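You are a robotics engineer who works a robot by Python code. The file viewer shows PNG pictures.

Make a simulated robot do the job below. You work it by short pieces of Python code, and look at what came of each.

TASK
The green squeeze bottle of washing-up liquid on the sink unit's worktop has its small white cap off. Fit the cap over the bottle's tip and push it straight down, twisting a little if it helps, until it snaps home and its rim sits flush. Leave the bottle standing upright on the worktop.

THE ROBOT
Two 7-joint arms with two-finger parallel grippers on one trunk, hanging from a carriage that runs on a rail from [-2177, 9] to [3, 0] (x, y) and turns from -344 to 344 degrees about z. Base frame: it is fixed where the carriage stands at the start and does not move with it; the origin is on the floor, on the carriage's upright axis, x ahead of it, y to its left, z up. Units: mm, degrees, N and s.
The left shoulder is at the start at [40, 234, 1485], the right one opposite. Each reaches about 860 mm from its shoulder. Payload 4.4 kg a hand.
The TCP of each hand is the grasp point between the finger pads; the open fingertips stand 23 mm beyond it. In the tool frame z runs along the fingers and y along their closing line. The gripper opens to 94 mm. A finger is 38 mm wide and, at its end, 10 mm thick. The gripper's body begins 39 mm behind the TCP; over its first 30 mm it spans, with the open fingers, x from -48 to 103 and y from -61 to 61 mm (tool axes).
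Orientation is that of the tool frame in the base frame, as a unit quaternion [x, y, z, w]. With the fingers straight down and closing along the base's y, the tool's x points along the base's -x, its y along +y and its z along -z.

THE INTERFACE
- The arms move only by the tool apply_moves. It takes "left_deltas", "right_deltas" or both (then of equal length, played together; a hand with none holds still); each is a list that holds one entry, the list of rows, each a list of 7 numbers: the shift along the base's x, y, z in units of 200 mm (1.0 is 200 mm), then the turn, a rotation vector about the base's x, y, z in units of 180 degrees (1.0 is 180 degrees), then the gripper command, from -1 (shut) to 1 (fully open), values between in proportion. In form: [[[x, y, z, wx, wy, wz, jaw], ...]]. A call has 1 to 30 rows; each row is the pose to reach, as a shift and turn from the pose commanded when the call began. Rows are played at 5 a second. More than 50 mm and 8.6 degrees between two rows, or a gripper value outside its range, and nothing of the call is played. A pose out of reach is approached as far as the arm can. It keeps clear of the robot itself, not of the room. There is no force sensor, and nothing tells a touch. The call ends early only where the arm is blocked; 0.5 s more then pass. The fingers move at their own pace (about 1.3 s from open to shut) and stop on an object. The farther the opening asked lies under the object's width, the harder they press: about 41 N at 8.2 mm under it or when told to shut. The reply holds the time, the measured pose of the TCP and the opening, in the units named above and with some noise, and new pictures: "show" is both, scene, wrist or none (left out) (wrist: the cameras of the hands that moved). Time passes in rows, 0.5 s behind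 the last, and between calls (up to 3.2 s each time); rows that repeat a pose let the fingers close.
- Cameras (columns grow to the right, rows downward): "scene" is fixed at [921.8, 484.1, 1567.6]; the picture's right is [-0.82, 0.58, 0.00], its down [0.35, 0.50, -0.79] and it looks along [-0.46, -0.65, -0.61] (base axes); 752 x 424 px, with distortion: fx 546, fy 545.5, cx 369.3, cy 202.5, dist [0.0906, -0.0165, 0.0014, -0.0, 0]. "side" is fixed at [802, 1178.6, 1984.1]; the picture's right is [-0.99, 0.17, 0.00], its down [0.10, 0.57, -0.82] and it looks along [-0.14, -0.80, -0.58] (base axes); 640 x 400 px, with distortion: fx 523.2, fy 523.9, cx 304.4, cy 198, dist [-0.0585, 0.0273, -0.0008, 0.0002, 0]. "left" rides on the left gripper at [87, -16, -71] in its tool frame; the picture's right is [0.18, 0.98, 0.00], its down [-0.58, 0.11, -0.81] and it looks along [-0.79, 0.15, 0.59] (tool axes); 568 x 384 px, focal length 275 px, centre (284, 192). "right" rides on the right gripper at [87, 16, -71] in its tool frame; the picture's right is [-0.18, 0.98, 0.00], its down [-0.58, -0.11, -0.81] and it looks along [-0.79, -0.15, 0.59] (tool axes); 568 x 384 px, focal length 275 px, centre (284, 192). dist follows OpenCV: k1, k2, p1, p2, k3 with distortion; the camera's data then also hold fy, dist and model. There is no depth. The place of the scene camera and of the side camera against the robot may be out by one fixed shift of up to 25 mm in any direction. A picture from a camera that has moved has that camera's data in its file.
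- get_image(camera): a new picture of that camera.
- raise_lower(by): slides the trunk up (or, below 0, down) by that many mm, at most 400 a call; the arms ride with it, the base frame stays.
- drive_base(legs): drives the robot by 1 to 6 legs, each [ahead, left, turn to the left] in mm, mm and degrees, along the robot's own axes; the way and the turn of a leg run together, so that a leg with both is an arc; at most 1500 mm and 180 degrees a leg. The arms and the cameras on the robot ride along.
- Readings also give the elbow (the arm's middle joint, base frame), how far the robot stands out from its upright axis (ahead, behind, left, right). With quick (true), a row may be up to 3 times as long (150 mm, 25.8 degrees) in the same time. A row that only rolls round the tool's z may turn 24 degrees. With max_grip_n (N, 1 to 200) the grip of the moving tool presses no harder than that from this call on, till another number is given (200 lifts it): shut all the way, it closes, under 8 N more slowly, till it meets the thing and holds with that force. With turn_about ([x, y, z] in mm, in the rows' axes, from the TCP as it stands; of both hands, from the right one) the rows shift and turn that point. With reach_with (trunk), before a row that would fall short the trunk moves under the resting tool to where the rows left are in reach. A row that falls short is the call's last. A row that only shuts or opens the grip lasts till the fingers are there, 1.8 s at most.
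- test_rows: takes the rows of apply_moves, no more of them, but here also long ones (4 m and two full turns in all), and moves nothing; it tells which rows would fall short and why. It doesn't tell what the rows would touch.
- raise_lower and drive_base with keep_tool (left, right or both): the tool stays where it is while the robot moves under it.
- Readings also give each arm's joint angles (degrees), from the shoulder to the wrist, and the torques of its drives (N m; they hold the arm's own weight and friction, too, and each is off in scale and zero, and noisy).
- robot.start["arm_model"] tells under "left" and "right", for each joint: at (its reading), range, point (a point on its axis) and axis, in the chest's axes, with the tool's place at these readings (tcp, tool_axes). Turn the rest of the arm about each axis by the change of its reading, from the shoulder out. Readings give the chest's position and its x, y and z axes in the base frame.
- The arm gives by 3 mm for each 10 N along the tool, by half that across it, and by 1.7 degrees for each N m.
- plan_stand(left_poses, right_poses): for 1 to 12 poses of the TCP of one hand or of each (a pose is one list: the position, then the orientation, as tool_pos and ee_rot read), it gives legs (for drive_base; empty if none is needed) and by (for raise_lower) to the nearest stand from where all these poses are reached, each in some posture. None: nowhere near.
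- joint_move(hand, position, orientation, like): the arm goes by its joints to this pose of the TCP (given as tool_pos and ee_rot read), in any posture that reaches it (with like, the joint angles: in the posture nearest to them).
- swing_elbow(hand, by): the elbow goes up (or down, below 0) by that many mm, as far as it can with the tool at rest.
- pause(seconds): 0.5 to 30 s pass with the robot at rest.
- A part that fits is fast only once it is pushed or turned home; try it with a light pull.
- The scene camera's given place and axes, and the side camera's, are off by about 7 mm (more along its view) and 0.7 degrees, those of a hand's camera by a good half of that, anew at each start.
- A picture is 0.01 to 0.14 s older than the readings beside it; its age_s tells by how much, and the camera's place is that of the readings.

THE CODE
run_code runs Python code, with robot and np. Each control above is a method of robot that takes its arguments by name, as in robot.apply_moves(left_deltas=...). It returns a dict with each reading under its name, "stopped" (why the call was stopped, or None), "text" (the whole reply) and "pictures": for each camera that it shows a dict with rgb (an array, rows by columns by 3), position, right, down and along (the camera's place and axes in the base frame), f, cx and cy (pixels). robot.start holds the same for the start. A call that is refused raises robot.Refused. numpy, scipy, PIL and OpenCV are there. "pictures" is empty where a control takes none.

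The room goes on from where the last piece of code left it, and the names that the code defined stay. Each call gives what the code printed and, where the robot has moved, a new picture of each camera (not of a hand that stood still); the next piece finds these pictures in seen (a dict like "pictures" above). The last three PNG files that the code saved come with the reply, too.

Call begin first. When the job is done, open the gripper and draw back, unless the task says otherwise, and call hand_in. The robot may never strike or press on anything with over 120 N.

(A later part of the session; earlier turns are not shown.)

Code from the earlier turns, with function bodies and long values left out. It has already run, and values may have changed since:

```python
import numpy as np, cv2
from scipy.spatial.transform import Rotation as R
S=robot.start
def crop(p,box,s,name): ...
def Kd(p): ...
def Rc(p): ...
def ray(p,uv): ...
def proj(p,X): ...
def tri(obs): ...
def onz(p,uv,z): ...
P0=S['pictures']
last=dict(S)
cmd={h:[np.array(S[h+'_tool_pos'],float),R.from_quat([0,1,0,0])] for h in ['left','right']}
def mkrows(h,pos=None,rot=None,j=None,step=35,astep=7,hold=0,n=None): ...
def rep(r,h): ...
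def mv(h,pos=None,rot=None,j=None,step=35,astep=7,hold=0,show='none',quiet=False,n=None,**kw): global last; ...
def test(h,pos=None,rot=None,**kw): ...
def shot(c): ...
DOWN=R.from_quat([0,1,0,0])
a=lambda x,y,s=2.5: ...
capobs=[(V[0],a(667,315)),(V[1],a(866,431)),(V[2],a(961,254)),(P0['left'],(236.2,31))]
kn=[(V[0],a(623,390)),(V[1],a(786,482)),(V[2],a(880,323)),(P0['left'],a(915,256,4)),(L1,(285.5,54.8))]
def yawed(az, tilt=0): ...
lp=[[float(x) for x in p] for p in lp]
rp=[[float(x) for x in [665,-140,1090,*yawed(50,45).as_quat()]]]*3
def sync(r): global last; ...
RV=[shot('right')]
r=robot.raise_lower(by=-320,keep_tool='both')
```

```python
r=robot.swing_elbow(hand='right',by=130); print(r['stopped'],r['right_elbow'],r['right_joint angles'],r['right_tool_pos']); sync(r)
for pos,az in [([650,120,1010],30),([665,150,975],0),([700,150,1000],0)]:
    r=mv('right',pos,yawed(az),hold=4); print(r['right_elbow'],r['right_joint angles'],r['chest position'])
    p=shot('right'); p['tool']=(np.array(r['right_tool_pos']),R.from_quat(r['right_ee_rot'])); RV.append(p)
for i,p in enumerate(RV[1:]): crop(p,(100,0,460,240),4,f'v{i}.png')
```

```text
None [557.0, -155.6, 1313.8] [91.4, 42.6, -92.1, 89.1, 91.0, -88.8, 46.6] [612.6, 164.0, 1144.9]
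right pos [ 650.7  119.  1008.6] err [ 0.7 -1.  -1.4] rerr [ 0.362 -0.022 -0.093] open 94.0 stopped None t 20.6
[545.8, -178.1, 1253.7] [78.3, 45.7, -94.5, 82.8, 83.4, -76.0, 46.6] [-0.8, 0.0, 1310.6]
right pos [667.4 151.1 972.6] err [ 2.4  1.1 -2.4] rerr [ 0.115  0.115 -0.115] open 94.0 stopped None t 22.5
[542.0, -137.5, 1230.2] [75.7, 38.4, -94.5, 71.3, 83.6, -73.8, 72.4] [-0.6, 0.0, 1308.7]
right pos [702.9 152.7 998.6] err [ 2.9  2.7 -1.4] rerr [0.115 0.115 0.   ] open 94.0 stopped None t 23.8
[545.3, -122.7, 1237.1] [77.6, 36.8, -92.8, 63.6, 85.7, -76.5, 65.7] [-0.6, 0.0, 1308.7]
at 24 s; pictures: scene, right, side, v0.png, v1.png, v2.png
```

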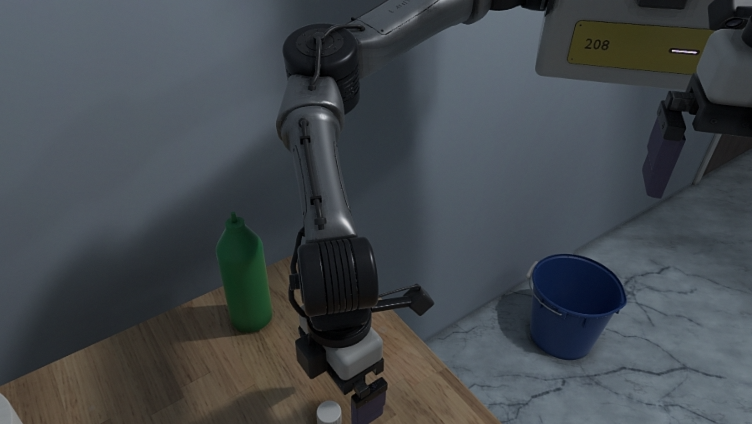

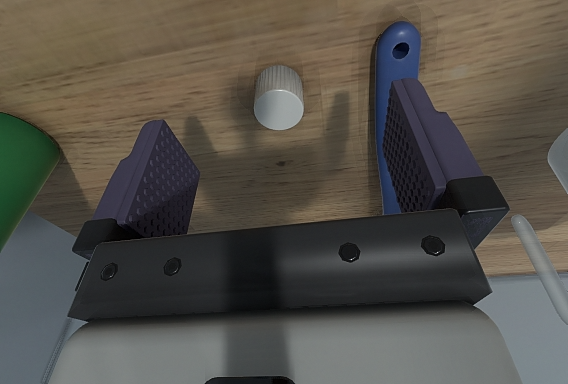

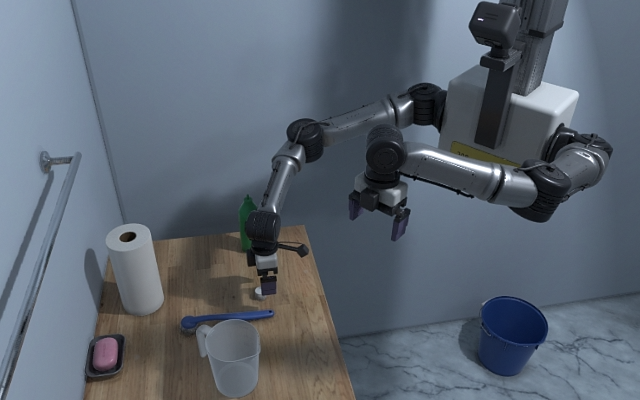

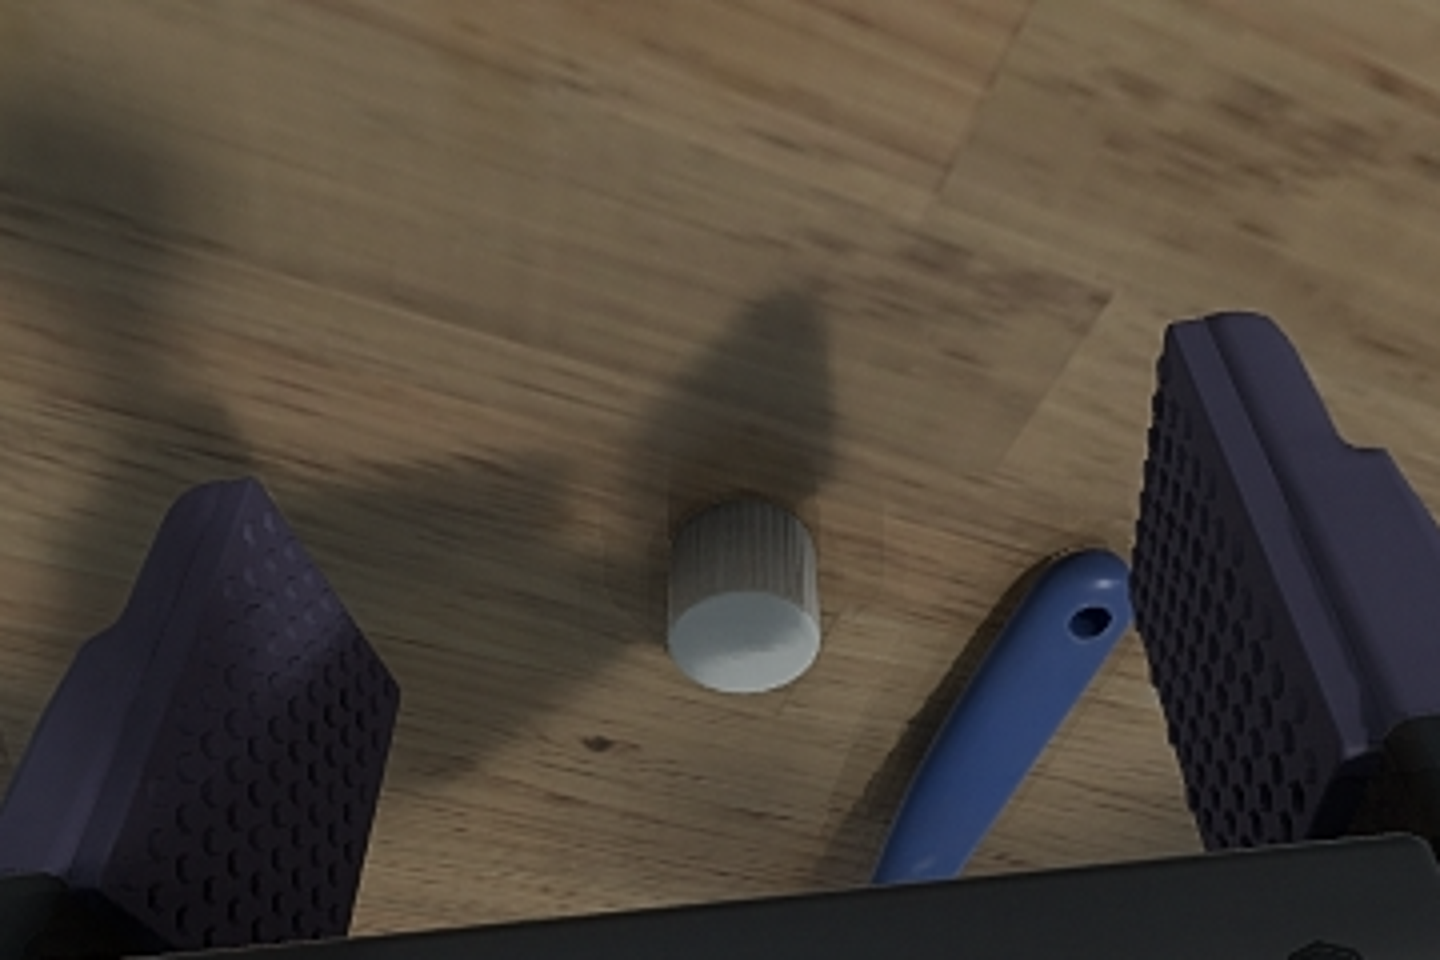

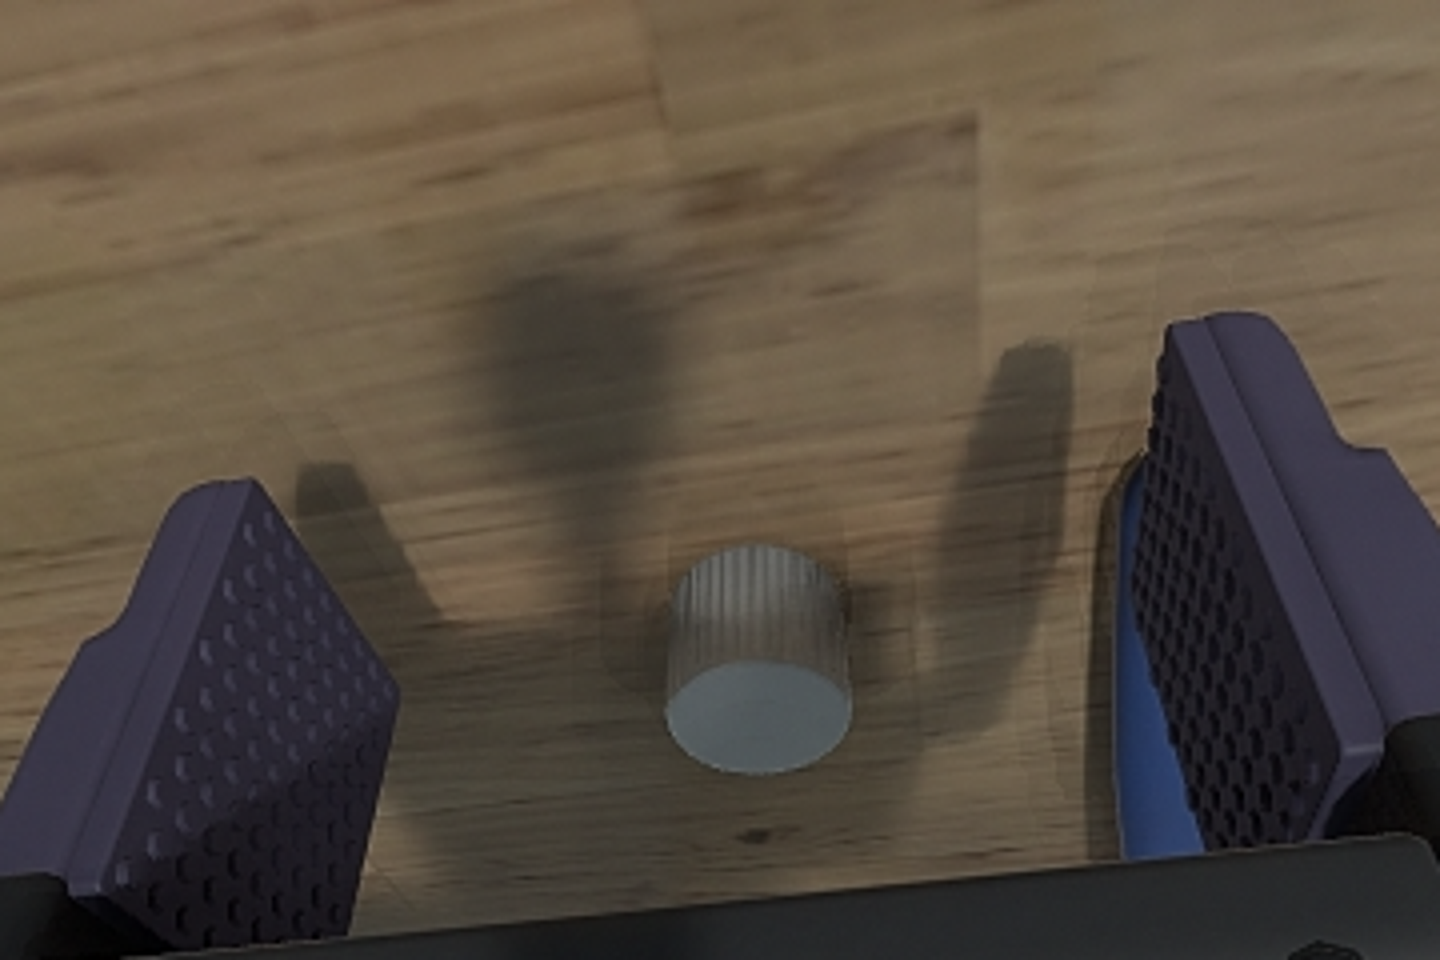

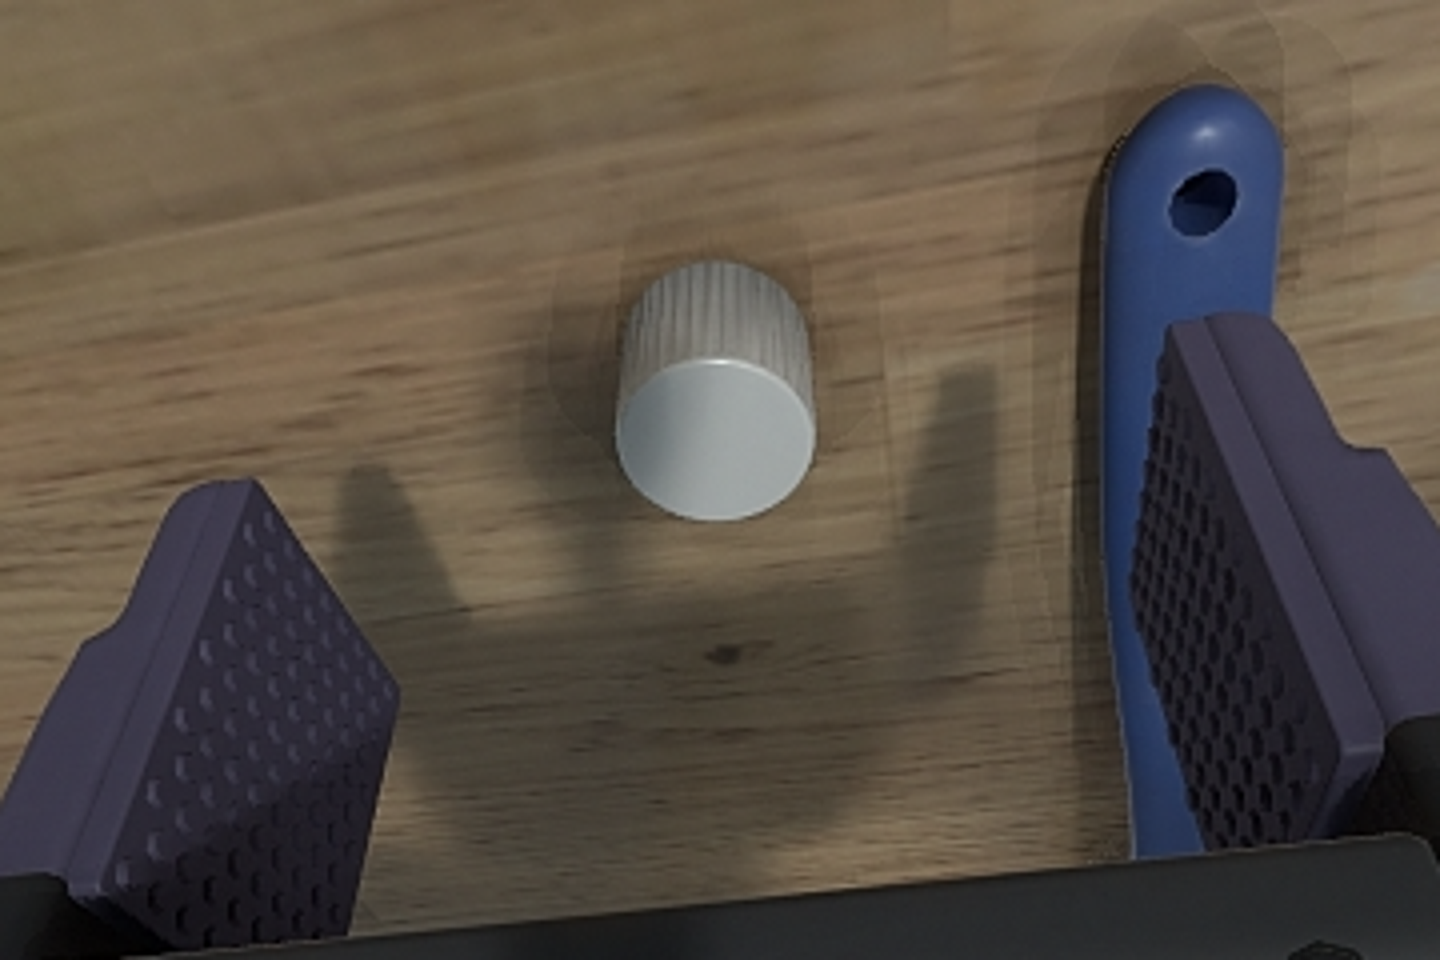

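```python
from scipy.optimize import least_squares
b=lambda x,y:(100+x/4,y/4)
def circ(c,r,n=90,Rm=np.eye(3)):
    t=np.linspace(0,2*np.pi,n,endpoint=False); return np.array(c)+ (r*np.c_[np.cos(t),np.sin(t),0*t])@Rm.T
def bbox(p,c,r,Rm=np.eye(3)):
    uv=proj(p,circ(c,r,180,Rm)); return np.array([uv[:,0].min(),uv[:,0].max(),uv[:,1].min(),uv[:,1].max()])
bb=[[669,820,591,692],[666,851,661,773],[616,815,360,520]]; bot=[495,545,262]
bb=[np.array([100+x[0]/4,100+x[1]/4,x[2]/4,x[3]/4]) for x in bb]
def res(x):
    o=[]
    for p,B,bt in zip(RV[1:],bb,bot):
        o+=list(bbox(p,x[:3],x[3])-B); o.append(bbox(p,[x[0],x[1],x[2]-x[4]],x[3])[2]-bt/4)
    return o
s=least_squares(res,[725,150,929,15,24]); print(s.x,s.fun)
print('knot',tri([(RV[1],b(598,743)),(RV[2],b(754,835)),(RV[3],b(723,654))]))
p=RV[3]; tp,tr=p['tool']
print('cam in tool',tr.inv().apply(p['position']-tp))
for X,uv in [((19,-47,23),b(250,478)),((-19,-47,23),b(400,690)),((19,47,23),b(1168,325)),((-19,47,23),b(1130,590))]:
    print(X,proj(p,tp+tr.apply(X)),uv)
```

```text
[718.964 145.152 931.218  14.897  25.908] [ 0.67   0.575 -1.964 -1.403 -0.823  1.192  0.448  0.464  0.941  0.42
 -0.38  -0.817  0.264  1.188  0.285]
knot (array([793.89 , 131.414, 904.749]), [1.6672837094903918, 0.8533255117556444, 0.904691470044636])
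cam in tool [ 86.741  15.441 -70.196]
(19, -47, 23) [170.882 124.922] (162.5, 119.5)
(-19, -47, 23) [206.863 179.528] (200.0, 172.5)
(19, 47, 23) [399.33   88.929] (392.0, 81.25)
(-19, 47, 23) [387.879 157.345] (382.5, 147.5)
at 24 s; pictures: none, as the robot has not moved
```

```python
NOM={}
for h in ['left','right']:
    sg=1 if h=='right' else -1
    # nominal mount from the start data
    p=P0[h]; tr=R.from_quat(S[h+'_ee_rot']); 
    NOM[h]=(np.array([87,16*sg,-71.]), tr.inv().as_matrix()@Rc(p)); print(NOM[h][1].T)
def corr(p,h,x):
    q=dict(p); M=Rc(p); Rt=M@NOM[h][1].T
    M2=Rt@R.from_rotvec(x[3:6],degrees=True).as_matrix()@NOM[h][1]
    q['position']=np.array(p['position'])+Rt@x[:3]; q['right'],q['down'],q['along']=M2.T
    return q
def toolcam(h,x):
    M=R.from_rotvec(x[3:6],degrees=True).as_matrix()@NOM[h][1]
    return dict(position=NOM[h][0]+x[:3],right=M[:,0],down=M[:,1],along=M[:,2],f=274.7,cx=284.,cy=192.)
FR=[((19,-47,23),b(250,478)),((-19,-47,23),b(400,690)),((19,47,23),b(1168,325)),((-19,47,23),b(1130,590))]
FL=[((19,-47,23),a(456,235)),((-19,-47,23),a(477,390)),((19,47,23),a(1006,320)),((-19,47,23),a(920,446))]
for h,F in [('right',FR),('left',FL)]:
    f=lambda x:np.r_[np.concatenate([(proj(toolcam(h,x),X)-uv)/1.0 for X,uv in F]),x[:3]/3,x[3:]/0.4]
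    s=least_squares(f,np.zeros(6)); print(h,s.x,s.fun)
    if h=='right': XR=s.x
    else: XL=s.x
def res(x):
    o=[]
    for p,B,bt in zip(RV[1:],bb,bot):
        p=corr(p,'right',XR)
        o+=list(bbox(p,x[:3],x[3])-B); o.append(bbox(p,[x[0],x[1],x[2]-x[4]],x[3])[2]-bt/4)
    return o
s=least_squares(res,[725,150,929,15,24]); print(s.x,s.fun)
print('knot R',tri([(corr(p,'right',XR),uv) for p,uv in [(RV[1],b(598,743)),(RV[2],b(754,835)),(RV[3],b(723,654))]]))
print('knot L',tri([(corr(p,'left',XL),uv) for p,uv in kn]))
print('cap L',tri([(corr(p,'left',XL),uv) for p,uv in capobs]))
```

```text
[[ 0.185  0.983  0.001]
 [-0.583  0.11  -0.805]
 [-0.791  0.148  0.593]]
[[-0.185  0.983  0.001]
 [-0.582 -0.109 -0.806]
 [-0.792 -0.149  0.592]]
right [-2.115  1.629 -0.573 -0.284 -0.591  0.094] [ 0.349 -1.442  0.876  1.261 -0.314 -1.448 -0.677  2.453 -0.705  0.543
 -0.191 -0.709 -1.477  0.235]
left [ 2.593 -3.019 -1.145  0.133 -0.367  0.227] [ 0.3   -1.455  0.379  1.903  0.296 -1.068 -1.361  1.232  0.864 -1.006
 -0.382  0.332 -0.917  0.567]
[720.562 147.679 934.603  14.718  25.42 ] [-0.3   -0.607 -1.189 -1.082 -0.066  1.691  0.965  0.782  0.93   0.605
 -0.509 -0.741 -0.414  0.486 -0.657]
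knot R (array([793.34 , 134.302, 910.022]), [1.1005704447865172, 1.018636180570384, 0.3892977722838134])
knot L (array([799.551, 132.581, 907.592]), [0.7348830565179629, 0.47623133503923665, 1.173174216333256, 1.5562611832150948, 2.1756541372591642])
cap L (array([724.952, 145.888, 931.493]), [1.145592164444283, 0.8929734134494228, 0.5604799903552259, 1.0487694807792807])
at 24 s; pictures: none, as the robot has not moved
```

```python
def rshot(h,r=None):
    r=r or last
    p=shot(h); p['tool']=(np.array(r[h+'_tool_pos']),R.from_quat(r[h+'_ee_rot'])); return p
r=mv('right',[720.5,146,975],j=0.15,step=15,hold=4)
G=[rshot('right')]
r=mv('right',[720.5,146,943],step=8,hold=3)
G.append(rshot('right'))
for i,p in enumerate(G): crop(p,(100,0,460,240),4,f'v{i}.png')
```

```text
right pos [722.6 144.3 975.8] err [ 2.1 -1.7  0.8] rerr [0.115 0.115 0.   ] open 54.0 stopped None t 25.3
right pos [722.3 146.2 944.4] err [1.8 0.2 1.4] rerr [0.115 0.115 0.   ] open 54.0 stopped None t 26.8
at 27 s; pictures: scene, right, side, v0.png, v1.png
```

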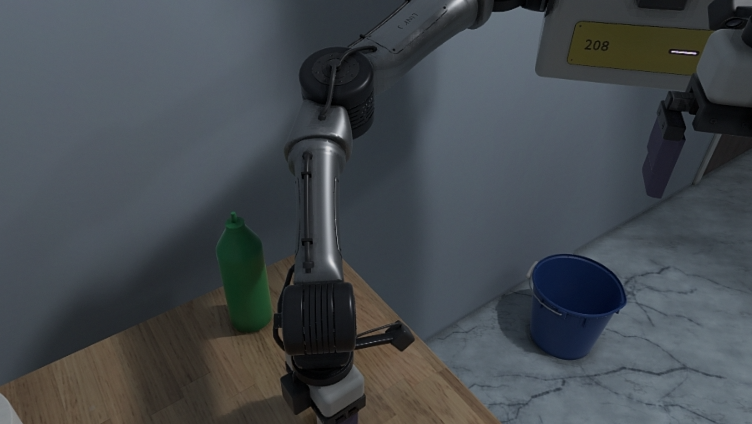

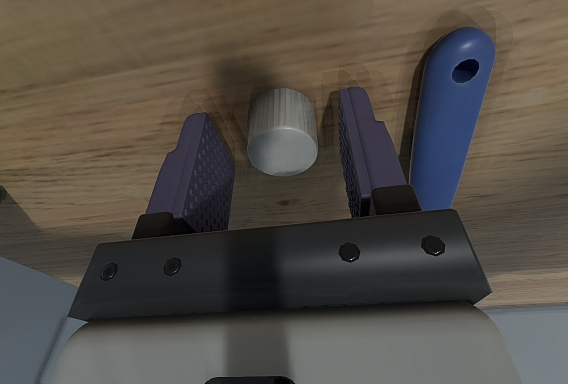

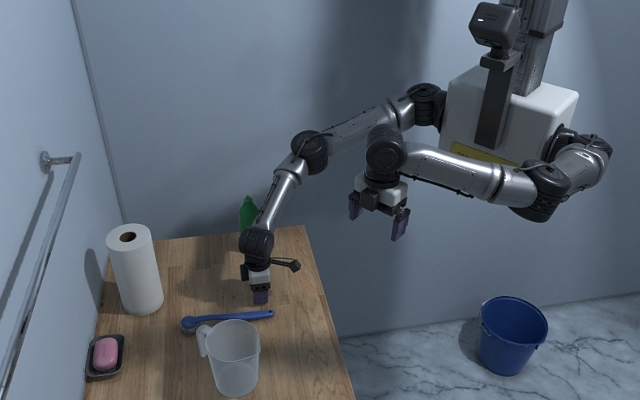

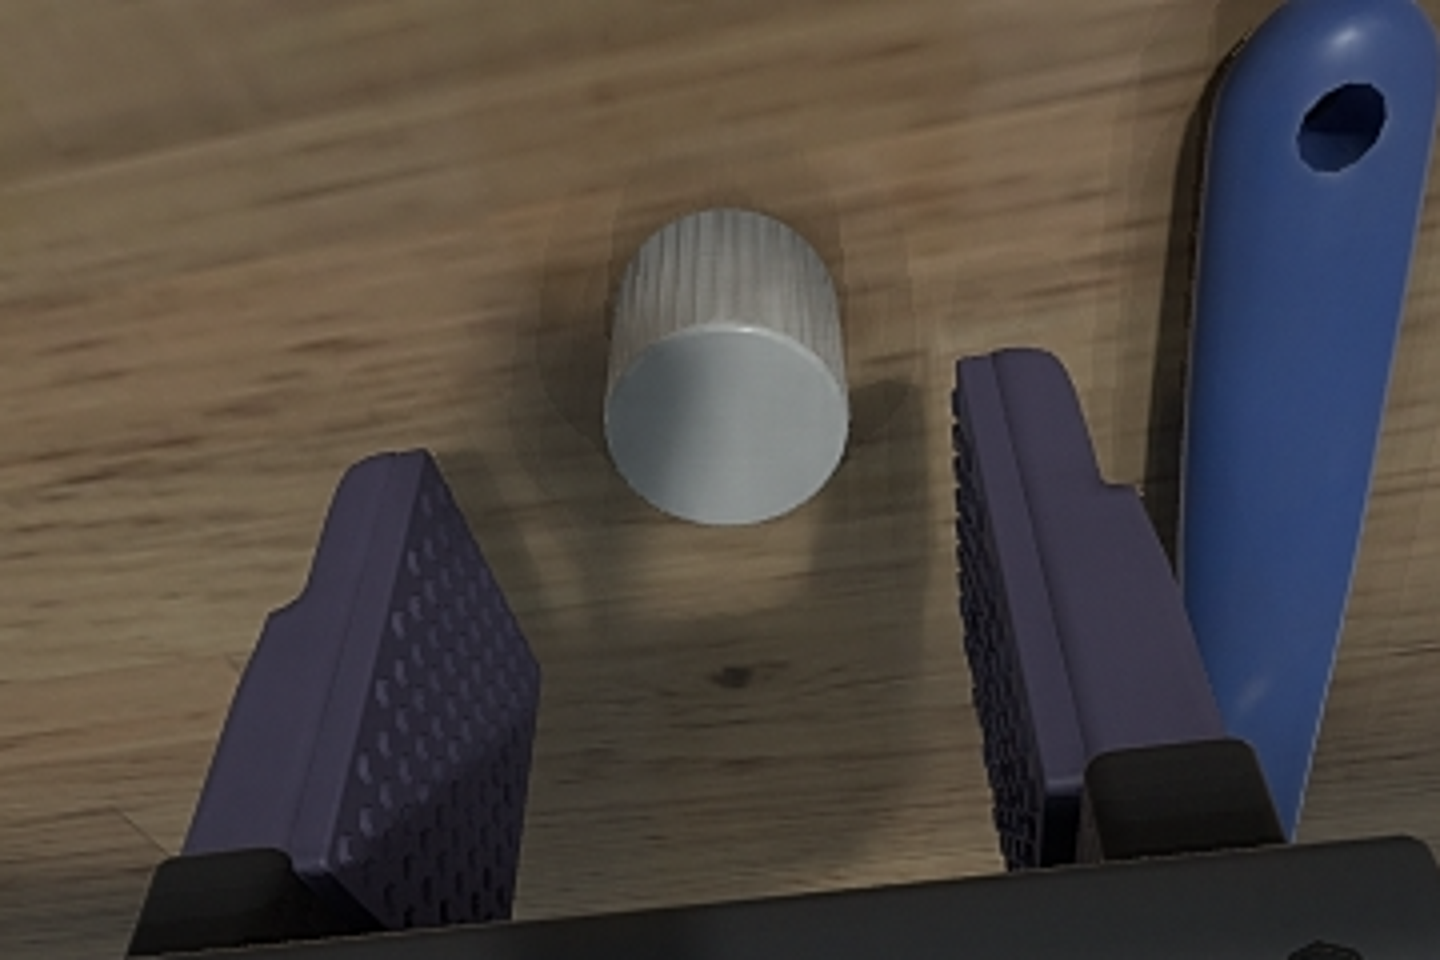

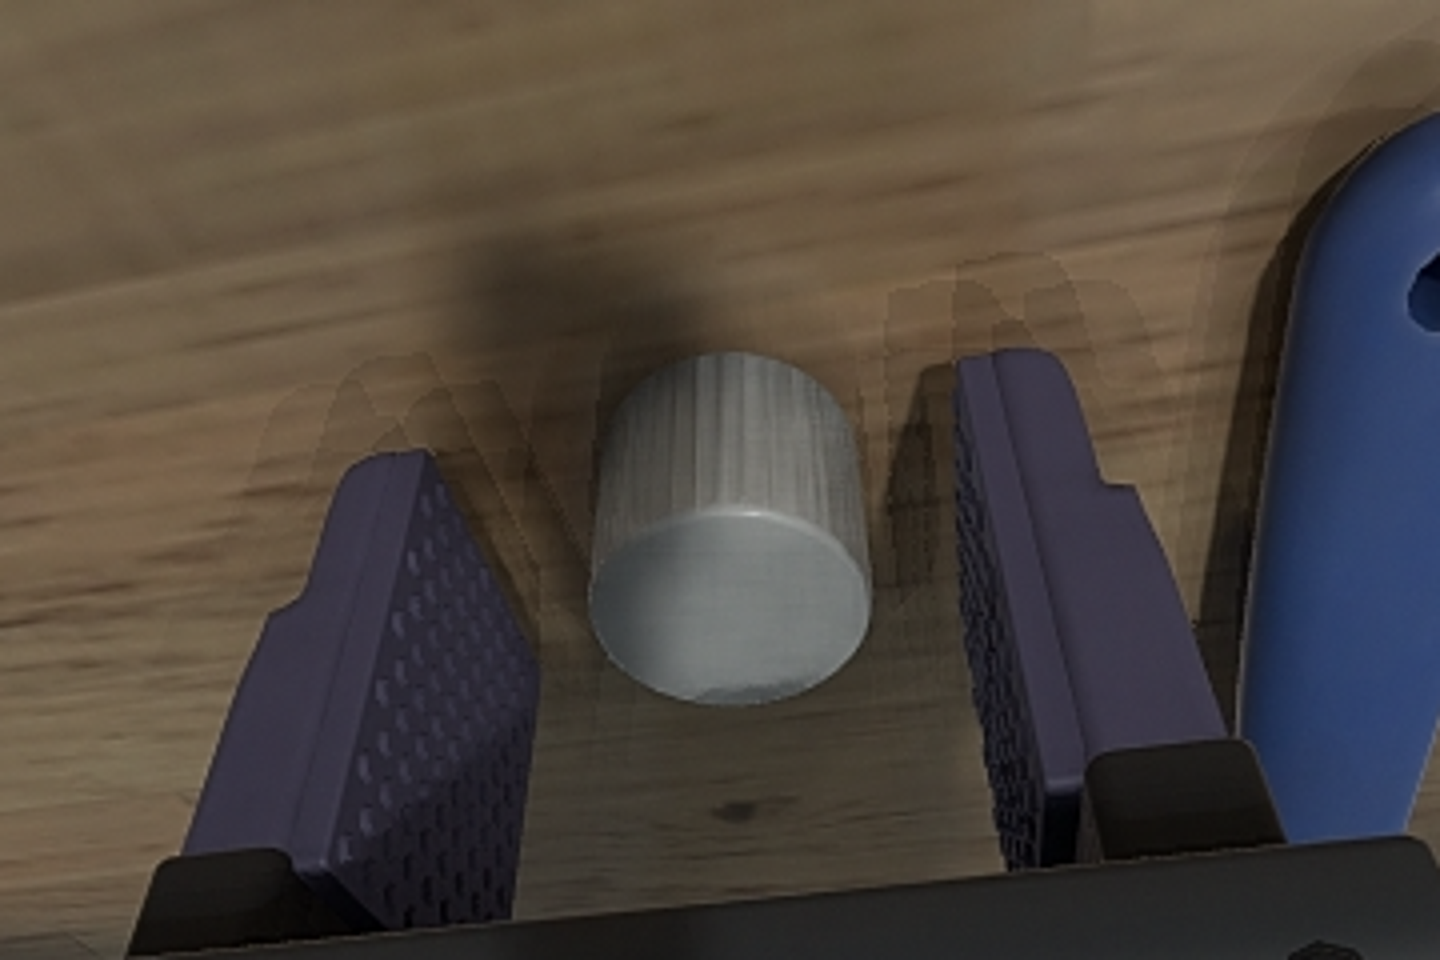

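```python
bb2=[[605,849,323,524],[590,871,506,705]]; bot2=[209,352]
bb2=[np.array([100+x[0]/4,100+x[1]/4,x[2]/4,x[3]/4]) for x in bb2]
for XX in [np.zeros(6),XR]:
    def res(x):
        o=[]
        for p,B,bt in zip(RV[1:]+G,bb+bb2,bot+bot2):
            p=corr(p,'right',XX)
            o+=list(bbox(p,x[:3],x[3])-B); o.append(bbox(p,[x[0],x[1],x[2]-x[4]],x[3])[2]-bt/4)
        return o
    s=least_squares(res,[725,150,929,15,24]); print(s.x,np.std(s.fun))
    tc=toolcam('right',XX)
    f=lambda x:np.r_[bbox(tc,x[:3],s.x[3])-bb2[1],bbox(tc,[x[0],x[1],x[2]+x[3]],s.x[3])[2]-bot2[1]/4]
    s2=least_squares(f,[0,0,10,25]); print(' in tool',s2.x,s2.fun)
```

```text
[718.55  145.478 931.354  15.009  25.713] 0.9060967848169166
 in tool [ 3.213 -0.42  12.014 25.513] [-0.01   0.01   0.013 -0.016 -0.   ]
[720.399 147.82  934.271  14.84   25.127] 0.8376502958662179
 in tool [ 1.483  1.719  9.482 24.861] [-0.12   0.12   0.155 -0.19   0.   ]
at 27 s; pictures: none, as the robot has not moved
```

```python
r=mv('right',[718.8,146.6,940],step=4,hold=2)
G.append(rshot('right'))
r=mv('right',j=-1,hold=7,max_grip_n=30)
G.append(rshot('right'))
r=mv('right',[718.8,146.6,1000],step=12,hold=2)
G.append(rshot('right'))
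for i,p in enumerate(G[-3:]): crop(p,(180,40,400,220),5,f'v{i}.png')
```

```text
right pos [719.3 145.9 939.5] err [ 0.5 -0.7 -0.5] rerr [0.    0.115 0.   ] open 54.0 stopped None t 27.5
right pos [719.1 146.  939.4] err [ 0.3 -0.6 -0.6] rerr [0.115 0.229 0.   ] open 29.3 stopped None t 30.9
right pos [ 720.3  146.  1001.8] err [ 1.5 -0.6  1.8] rerr [0.115 0.115 0.   ] open 29.3 stopped None t 32.4
at 32 s; pictures: scene, right, side, v0.png, v1.png, v2.png
```

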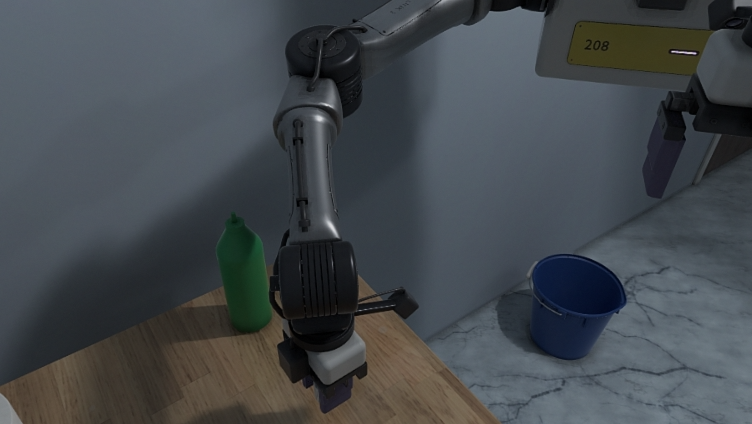

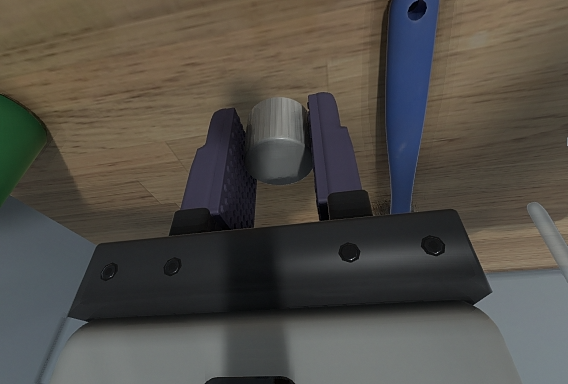

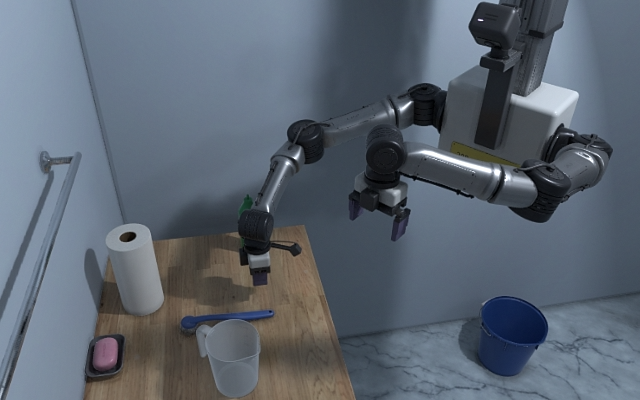

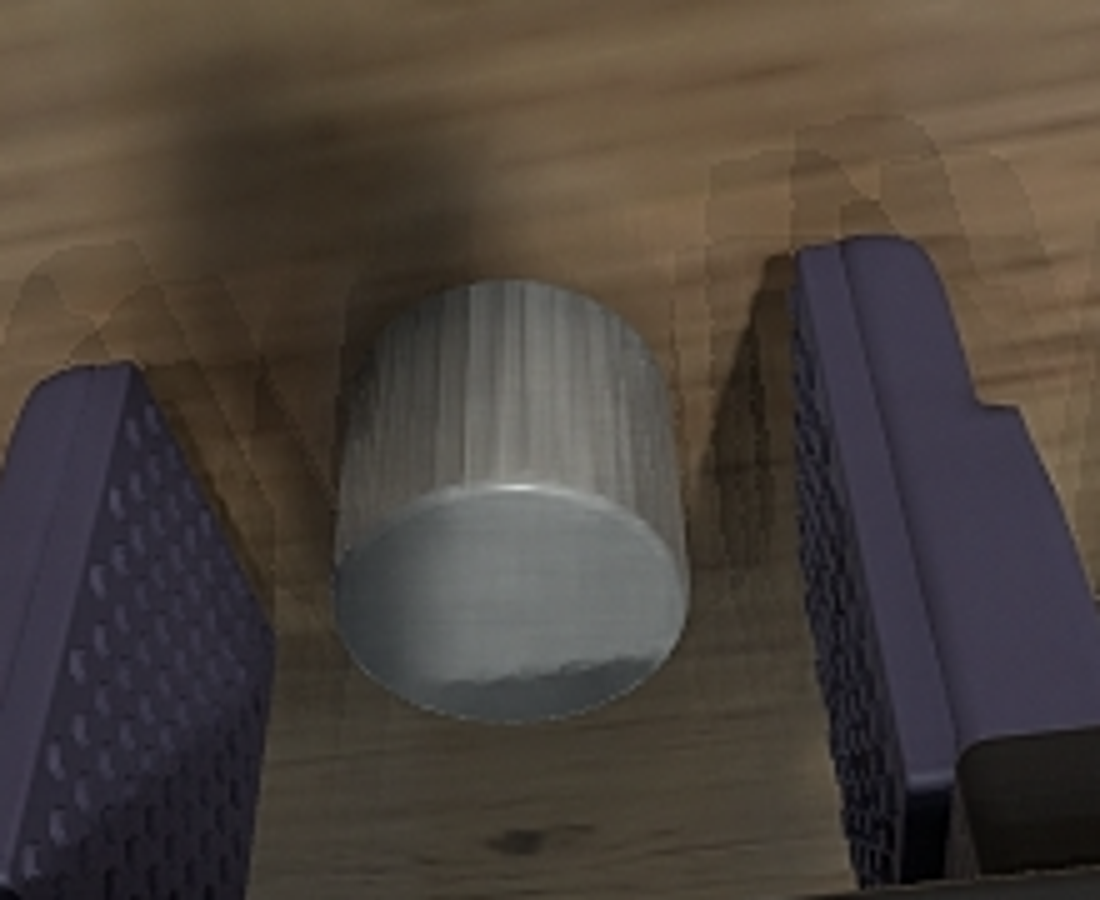

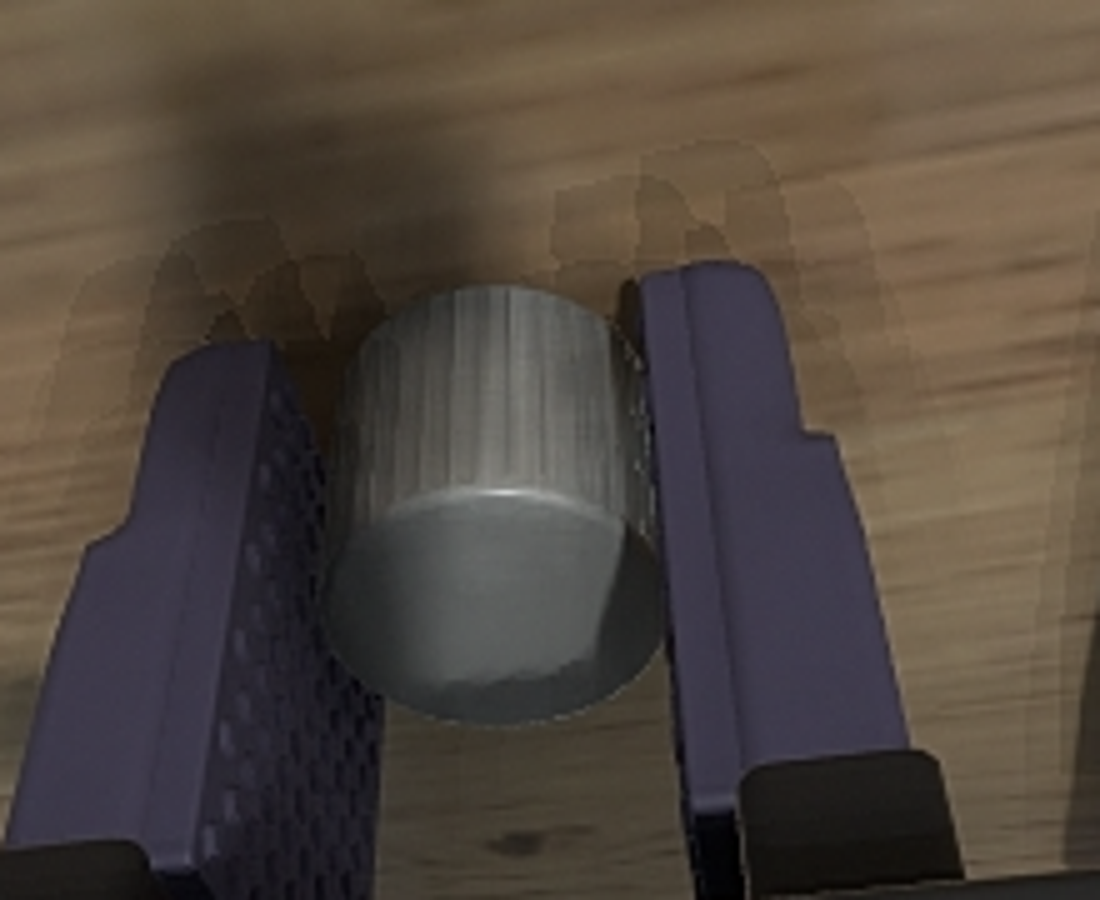

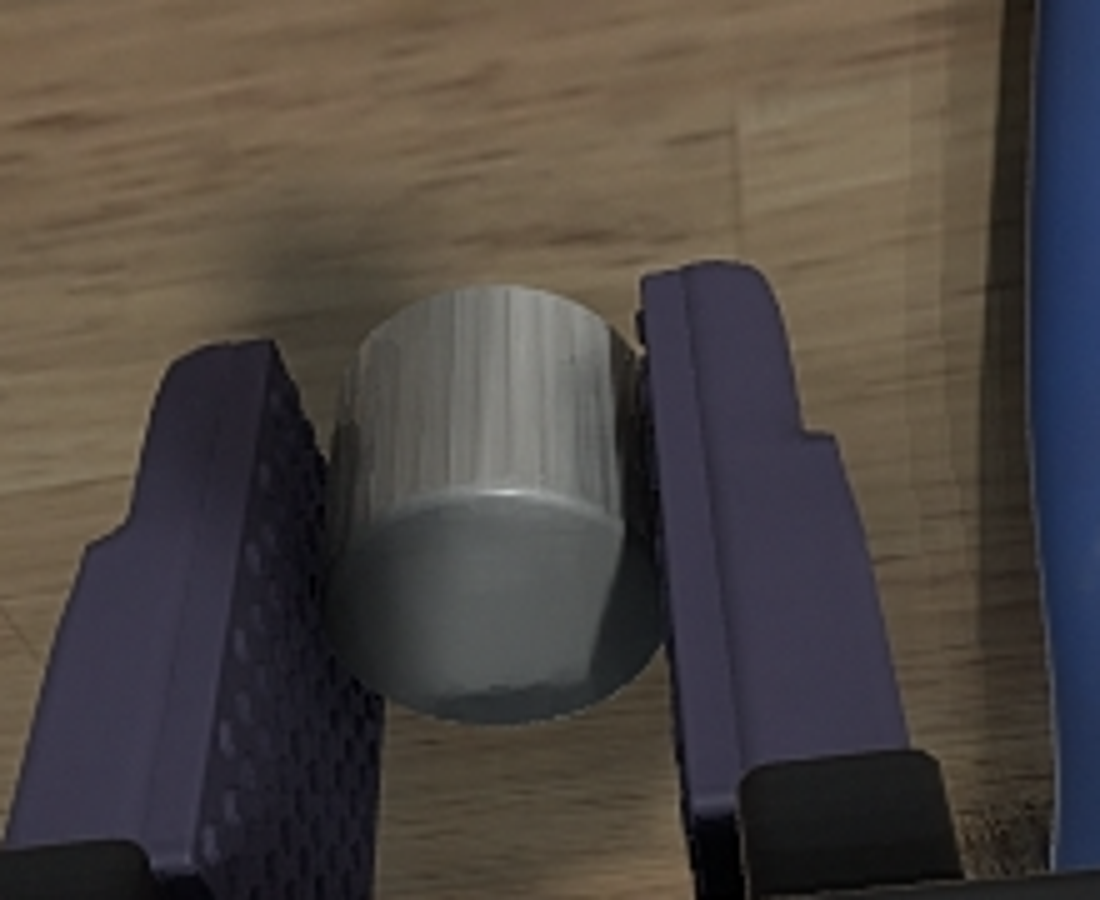

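```python
for uv in [(254,0),(263,41),(272,82),(330,72)]: print('floor junction',onz(corr(P0['right'],'right',XR),uv,0))
r=mv('right',[700,140,1180],step=25); print(r['right_elbow'],r['right_joint angles'])
r=robot.swing_elbow(hand='right',by=120); print(r['stopped'],r['right_elbow'],r['right_joint angles'],r['right_tool_pos'],r['chest position'])
```

```text
floor junction [ 848.815 -395.671    0.   ]
floor junction [ 985.326 -399.053    0.   ]
floor junction [1158.235 -403.337    0.   ]
floor junction [1159.42  -156.461    0.   ]
right pos [ 699.5  139.7 1177.7] err [-0.5 -0.3 -2.3] rerr [ 0.115  0.229 -0.115] open 29.3 stopped None t 34.5
[552.0, -150.0, 1325.4] [93.3, 41.7, -90.4, 71.9, 91.9, -92.5, 68.5]
None [524.3, -112.8, 1446.0] [118.6, 31.6, -141.3, 71.8, 126.7, -68.0, 59.8] [699.9, 140.0, 1178.0] [-0.3, -0.0, 1308.0]
at 36 s; pictures: scene, right, side
```

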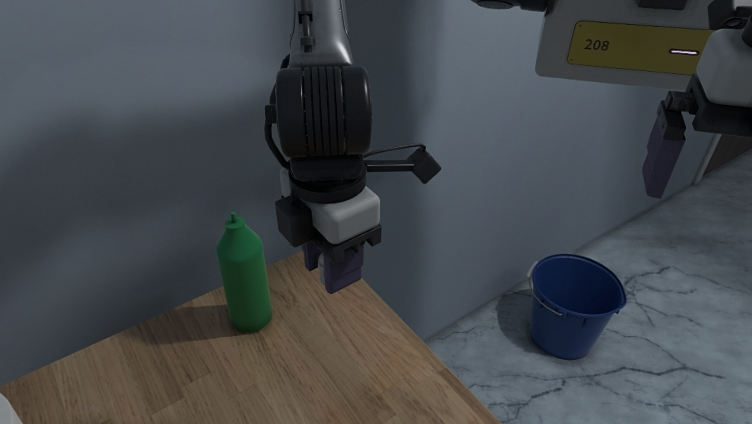

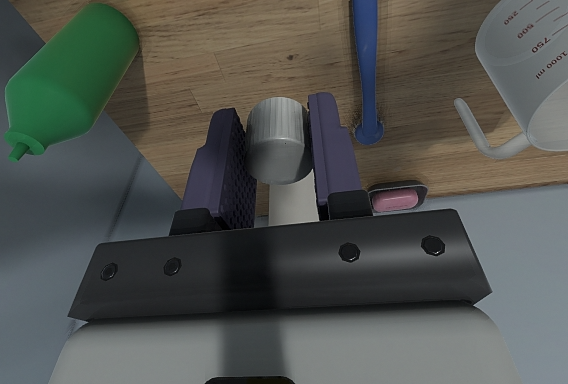

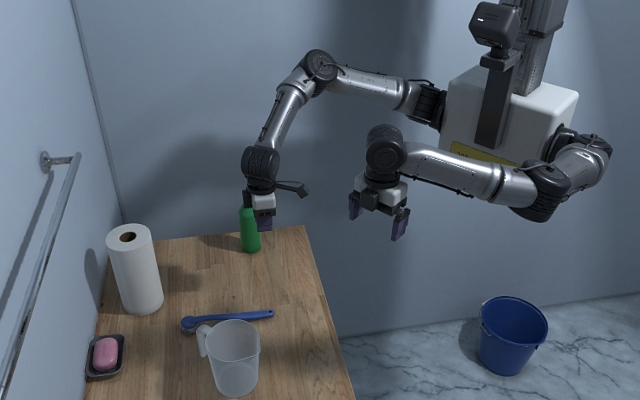

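```python
r=mv('right',[715,0,1180],step=25,hold=2); print(r['right_elbow'],r['right_joint angles'])
B=[rshot('right')]
r=robot.drive_base(legs=[[0,0,-22]],keep_tool='both'); print(r['text'])
last=r
cmd['left']=[np.array(r['left_tool_pos'],float),R.from_quat(r['left_ee_rot'])]
cmd['right']=[np.array(r['right_tool_pos'],float),R.from_quat(r['right_ee_rot'])]
crop(B[0],(60,0,400,240),4,'v0.png')
```

```text
right pos [ 714.8    0.3 1183.7] err [-0.2  0.3  3.7] rerr [0.115 0.229 0.   ] open 29.3 stopped None t 37.9
[525.9, -263.0, 1392.1] [115.9, 56.8, -123.5, 83.9, 105.3, -80.6, 59.8]
clock: 41.4
left_tool_pos: [485.9, 371.7, 1324.0]
left_ee_rot: [-0.328, 0.945, 0.0, 0.0]
left_opening: 94.0
left_joint angles: [100.3, 36.7, -76.8, 84.8, -83.2, 109.9, -107.9]
left_joint torques: [23.45, 0.28, 8.78, 0.24, 0.35, -0.37, 0.1]
left_elbow: [215.3, 515.4, 1373.5]
right_tool_pos: [714.4, 3.7, 1183.4]
right_ee_rot: [-0.001, 1.0, -0.002, 0.002]
right_opening: 29.3
right_joint angles: [103.3, 20.8, -113.6, 55.9, 110.7, -82.0, 47.4]
right_joint torques: [24.17, -0.72, 10.89, -3.21, -0.41, 0.32, -0.03]
right_elbow: [476.2, -215.2, 1376.6]
trunk travel left (down, up): [-445.0, 325.0]
robot x, y, heading: [1.5, -0.9, 16.4]
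stands out: [739.0, 94.0, 512.0, 422.0]
chest position: [-0.2, 0.4, 1309.1]
chest axes: [[0.9592, 0.2826, 0.0], [-0.2826, 0.9592, 0.0001], [0.0, -0.0001, 1.0]]
at 41 s; pictures: scene, right, side, v0.png
```

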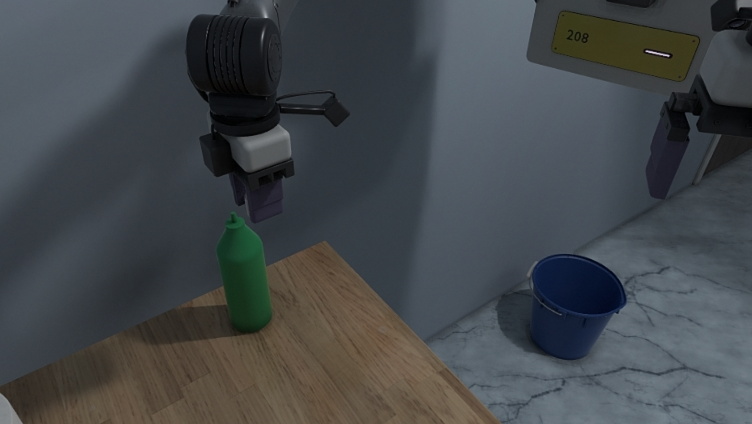

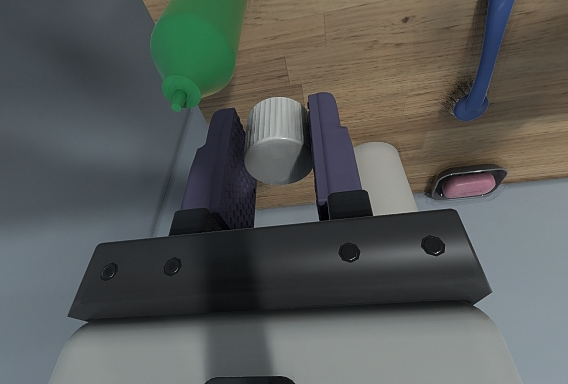

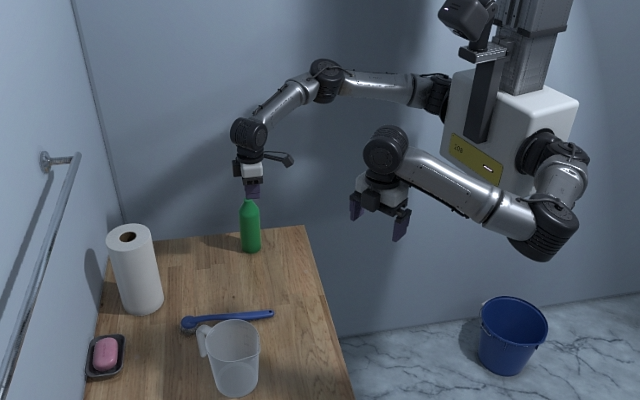

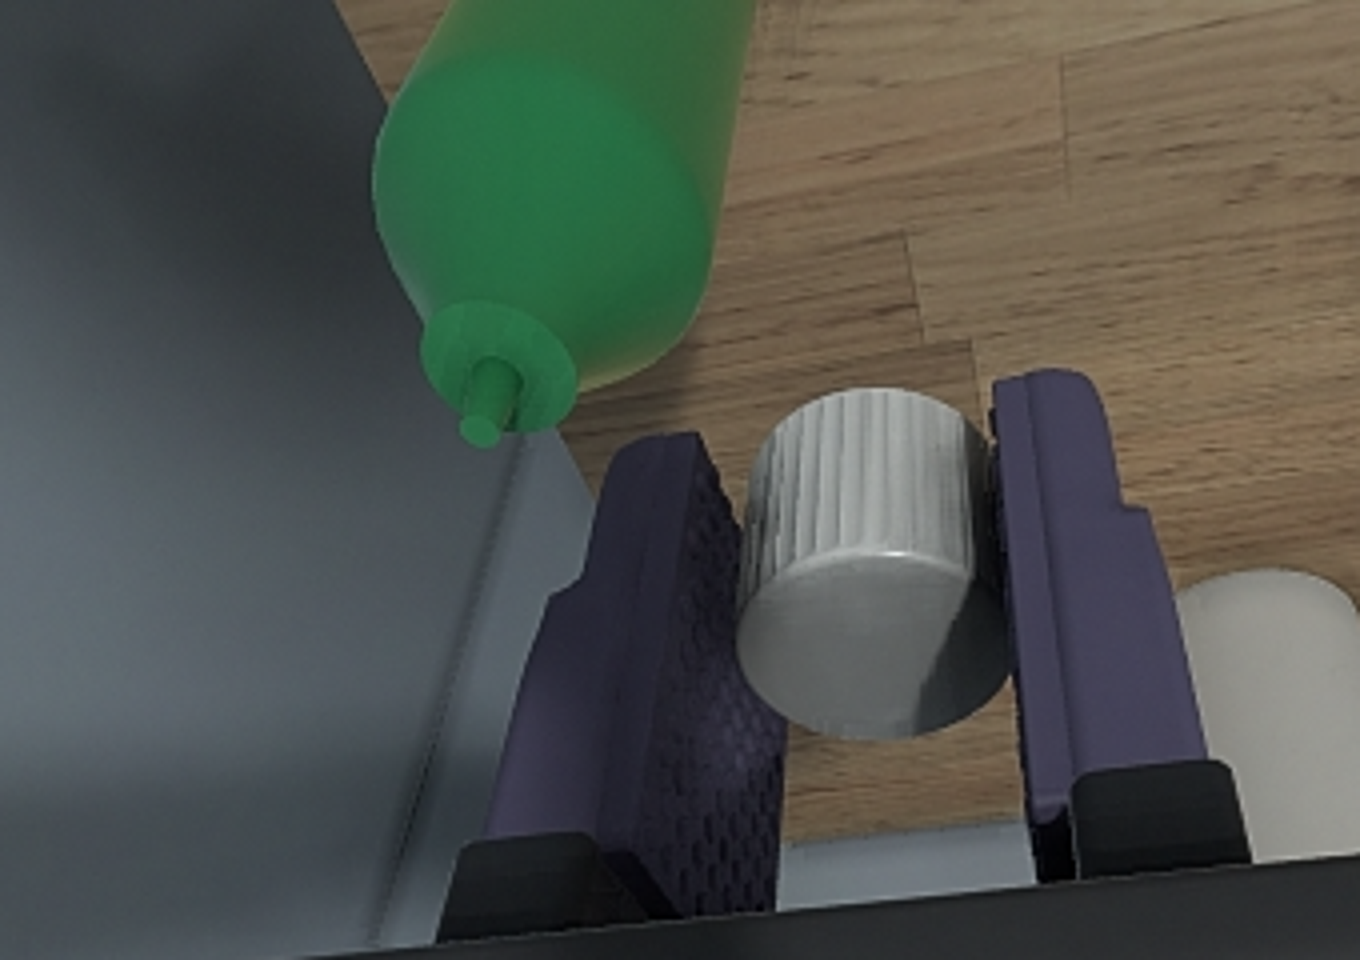

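```python
cmd['right'][1]=cmd['right'][1]
for pos in [[725,-25,1165],[735,-65,1180],[700,-110,1165]]:
    r=mv('right',pos,yawed(0),step=15,hold=4); print(r['right_elbow'])
    B.append(rshot('right'))
for i,p in enumerate(B[1:]): crop(p,(120,20,420,220),4.5,f'v{i}.png')
```

```text
right pos [ 723.7  -23.8 1165.9] err [-1.3  1.2  0.9] rerr [-0.229 -0.115  0.115] open 29.3 stopped None t 42.8
[476.7, -233.4, 1368.8]
right pos [ 734.5  -65.7 1181.4] err [-0.5 -0.7  1.4] rerr [0.    0.229 0.   ] open 29.3 stopped None t 44.3
[474.5, -259.0, 1373.0]
right pos [ 701.3 -110.1 1163.9] err [ 1.3 -0.1 -1.1] rerr [0.    0.229 0.   ] open 29.3 stopped None t 46.0
[461.0, -322.6, 1376.8]
at 46 s; pictures: scene, right, side, v0.png, v1.png, v2.png
```

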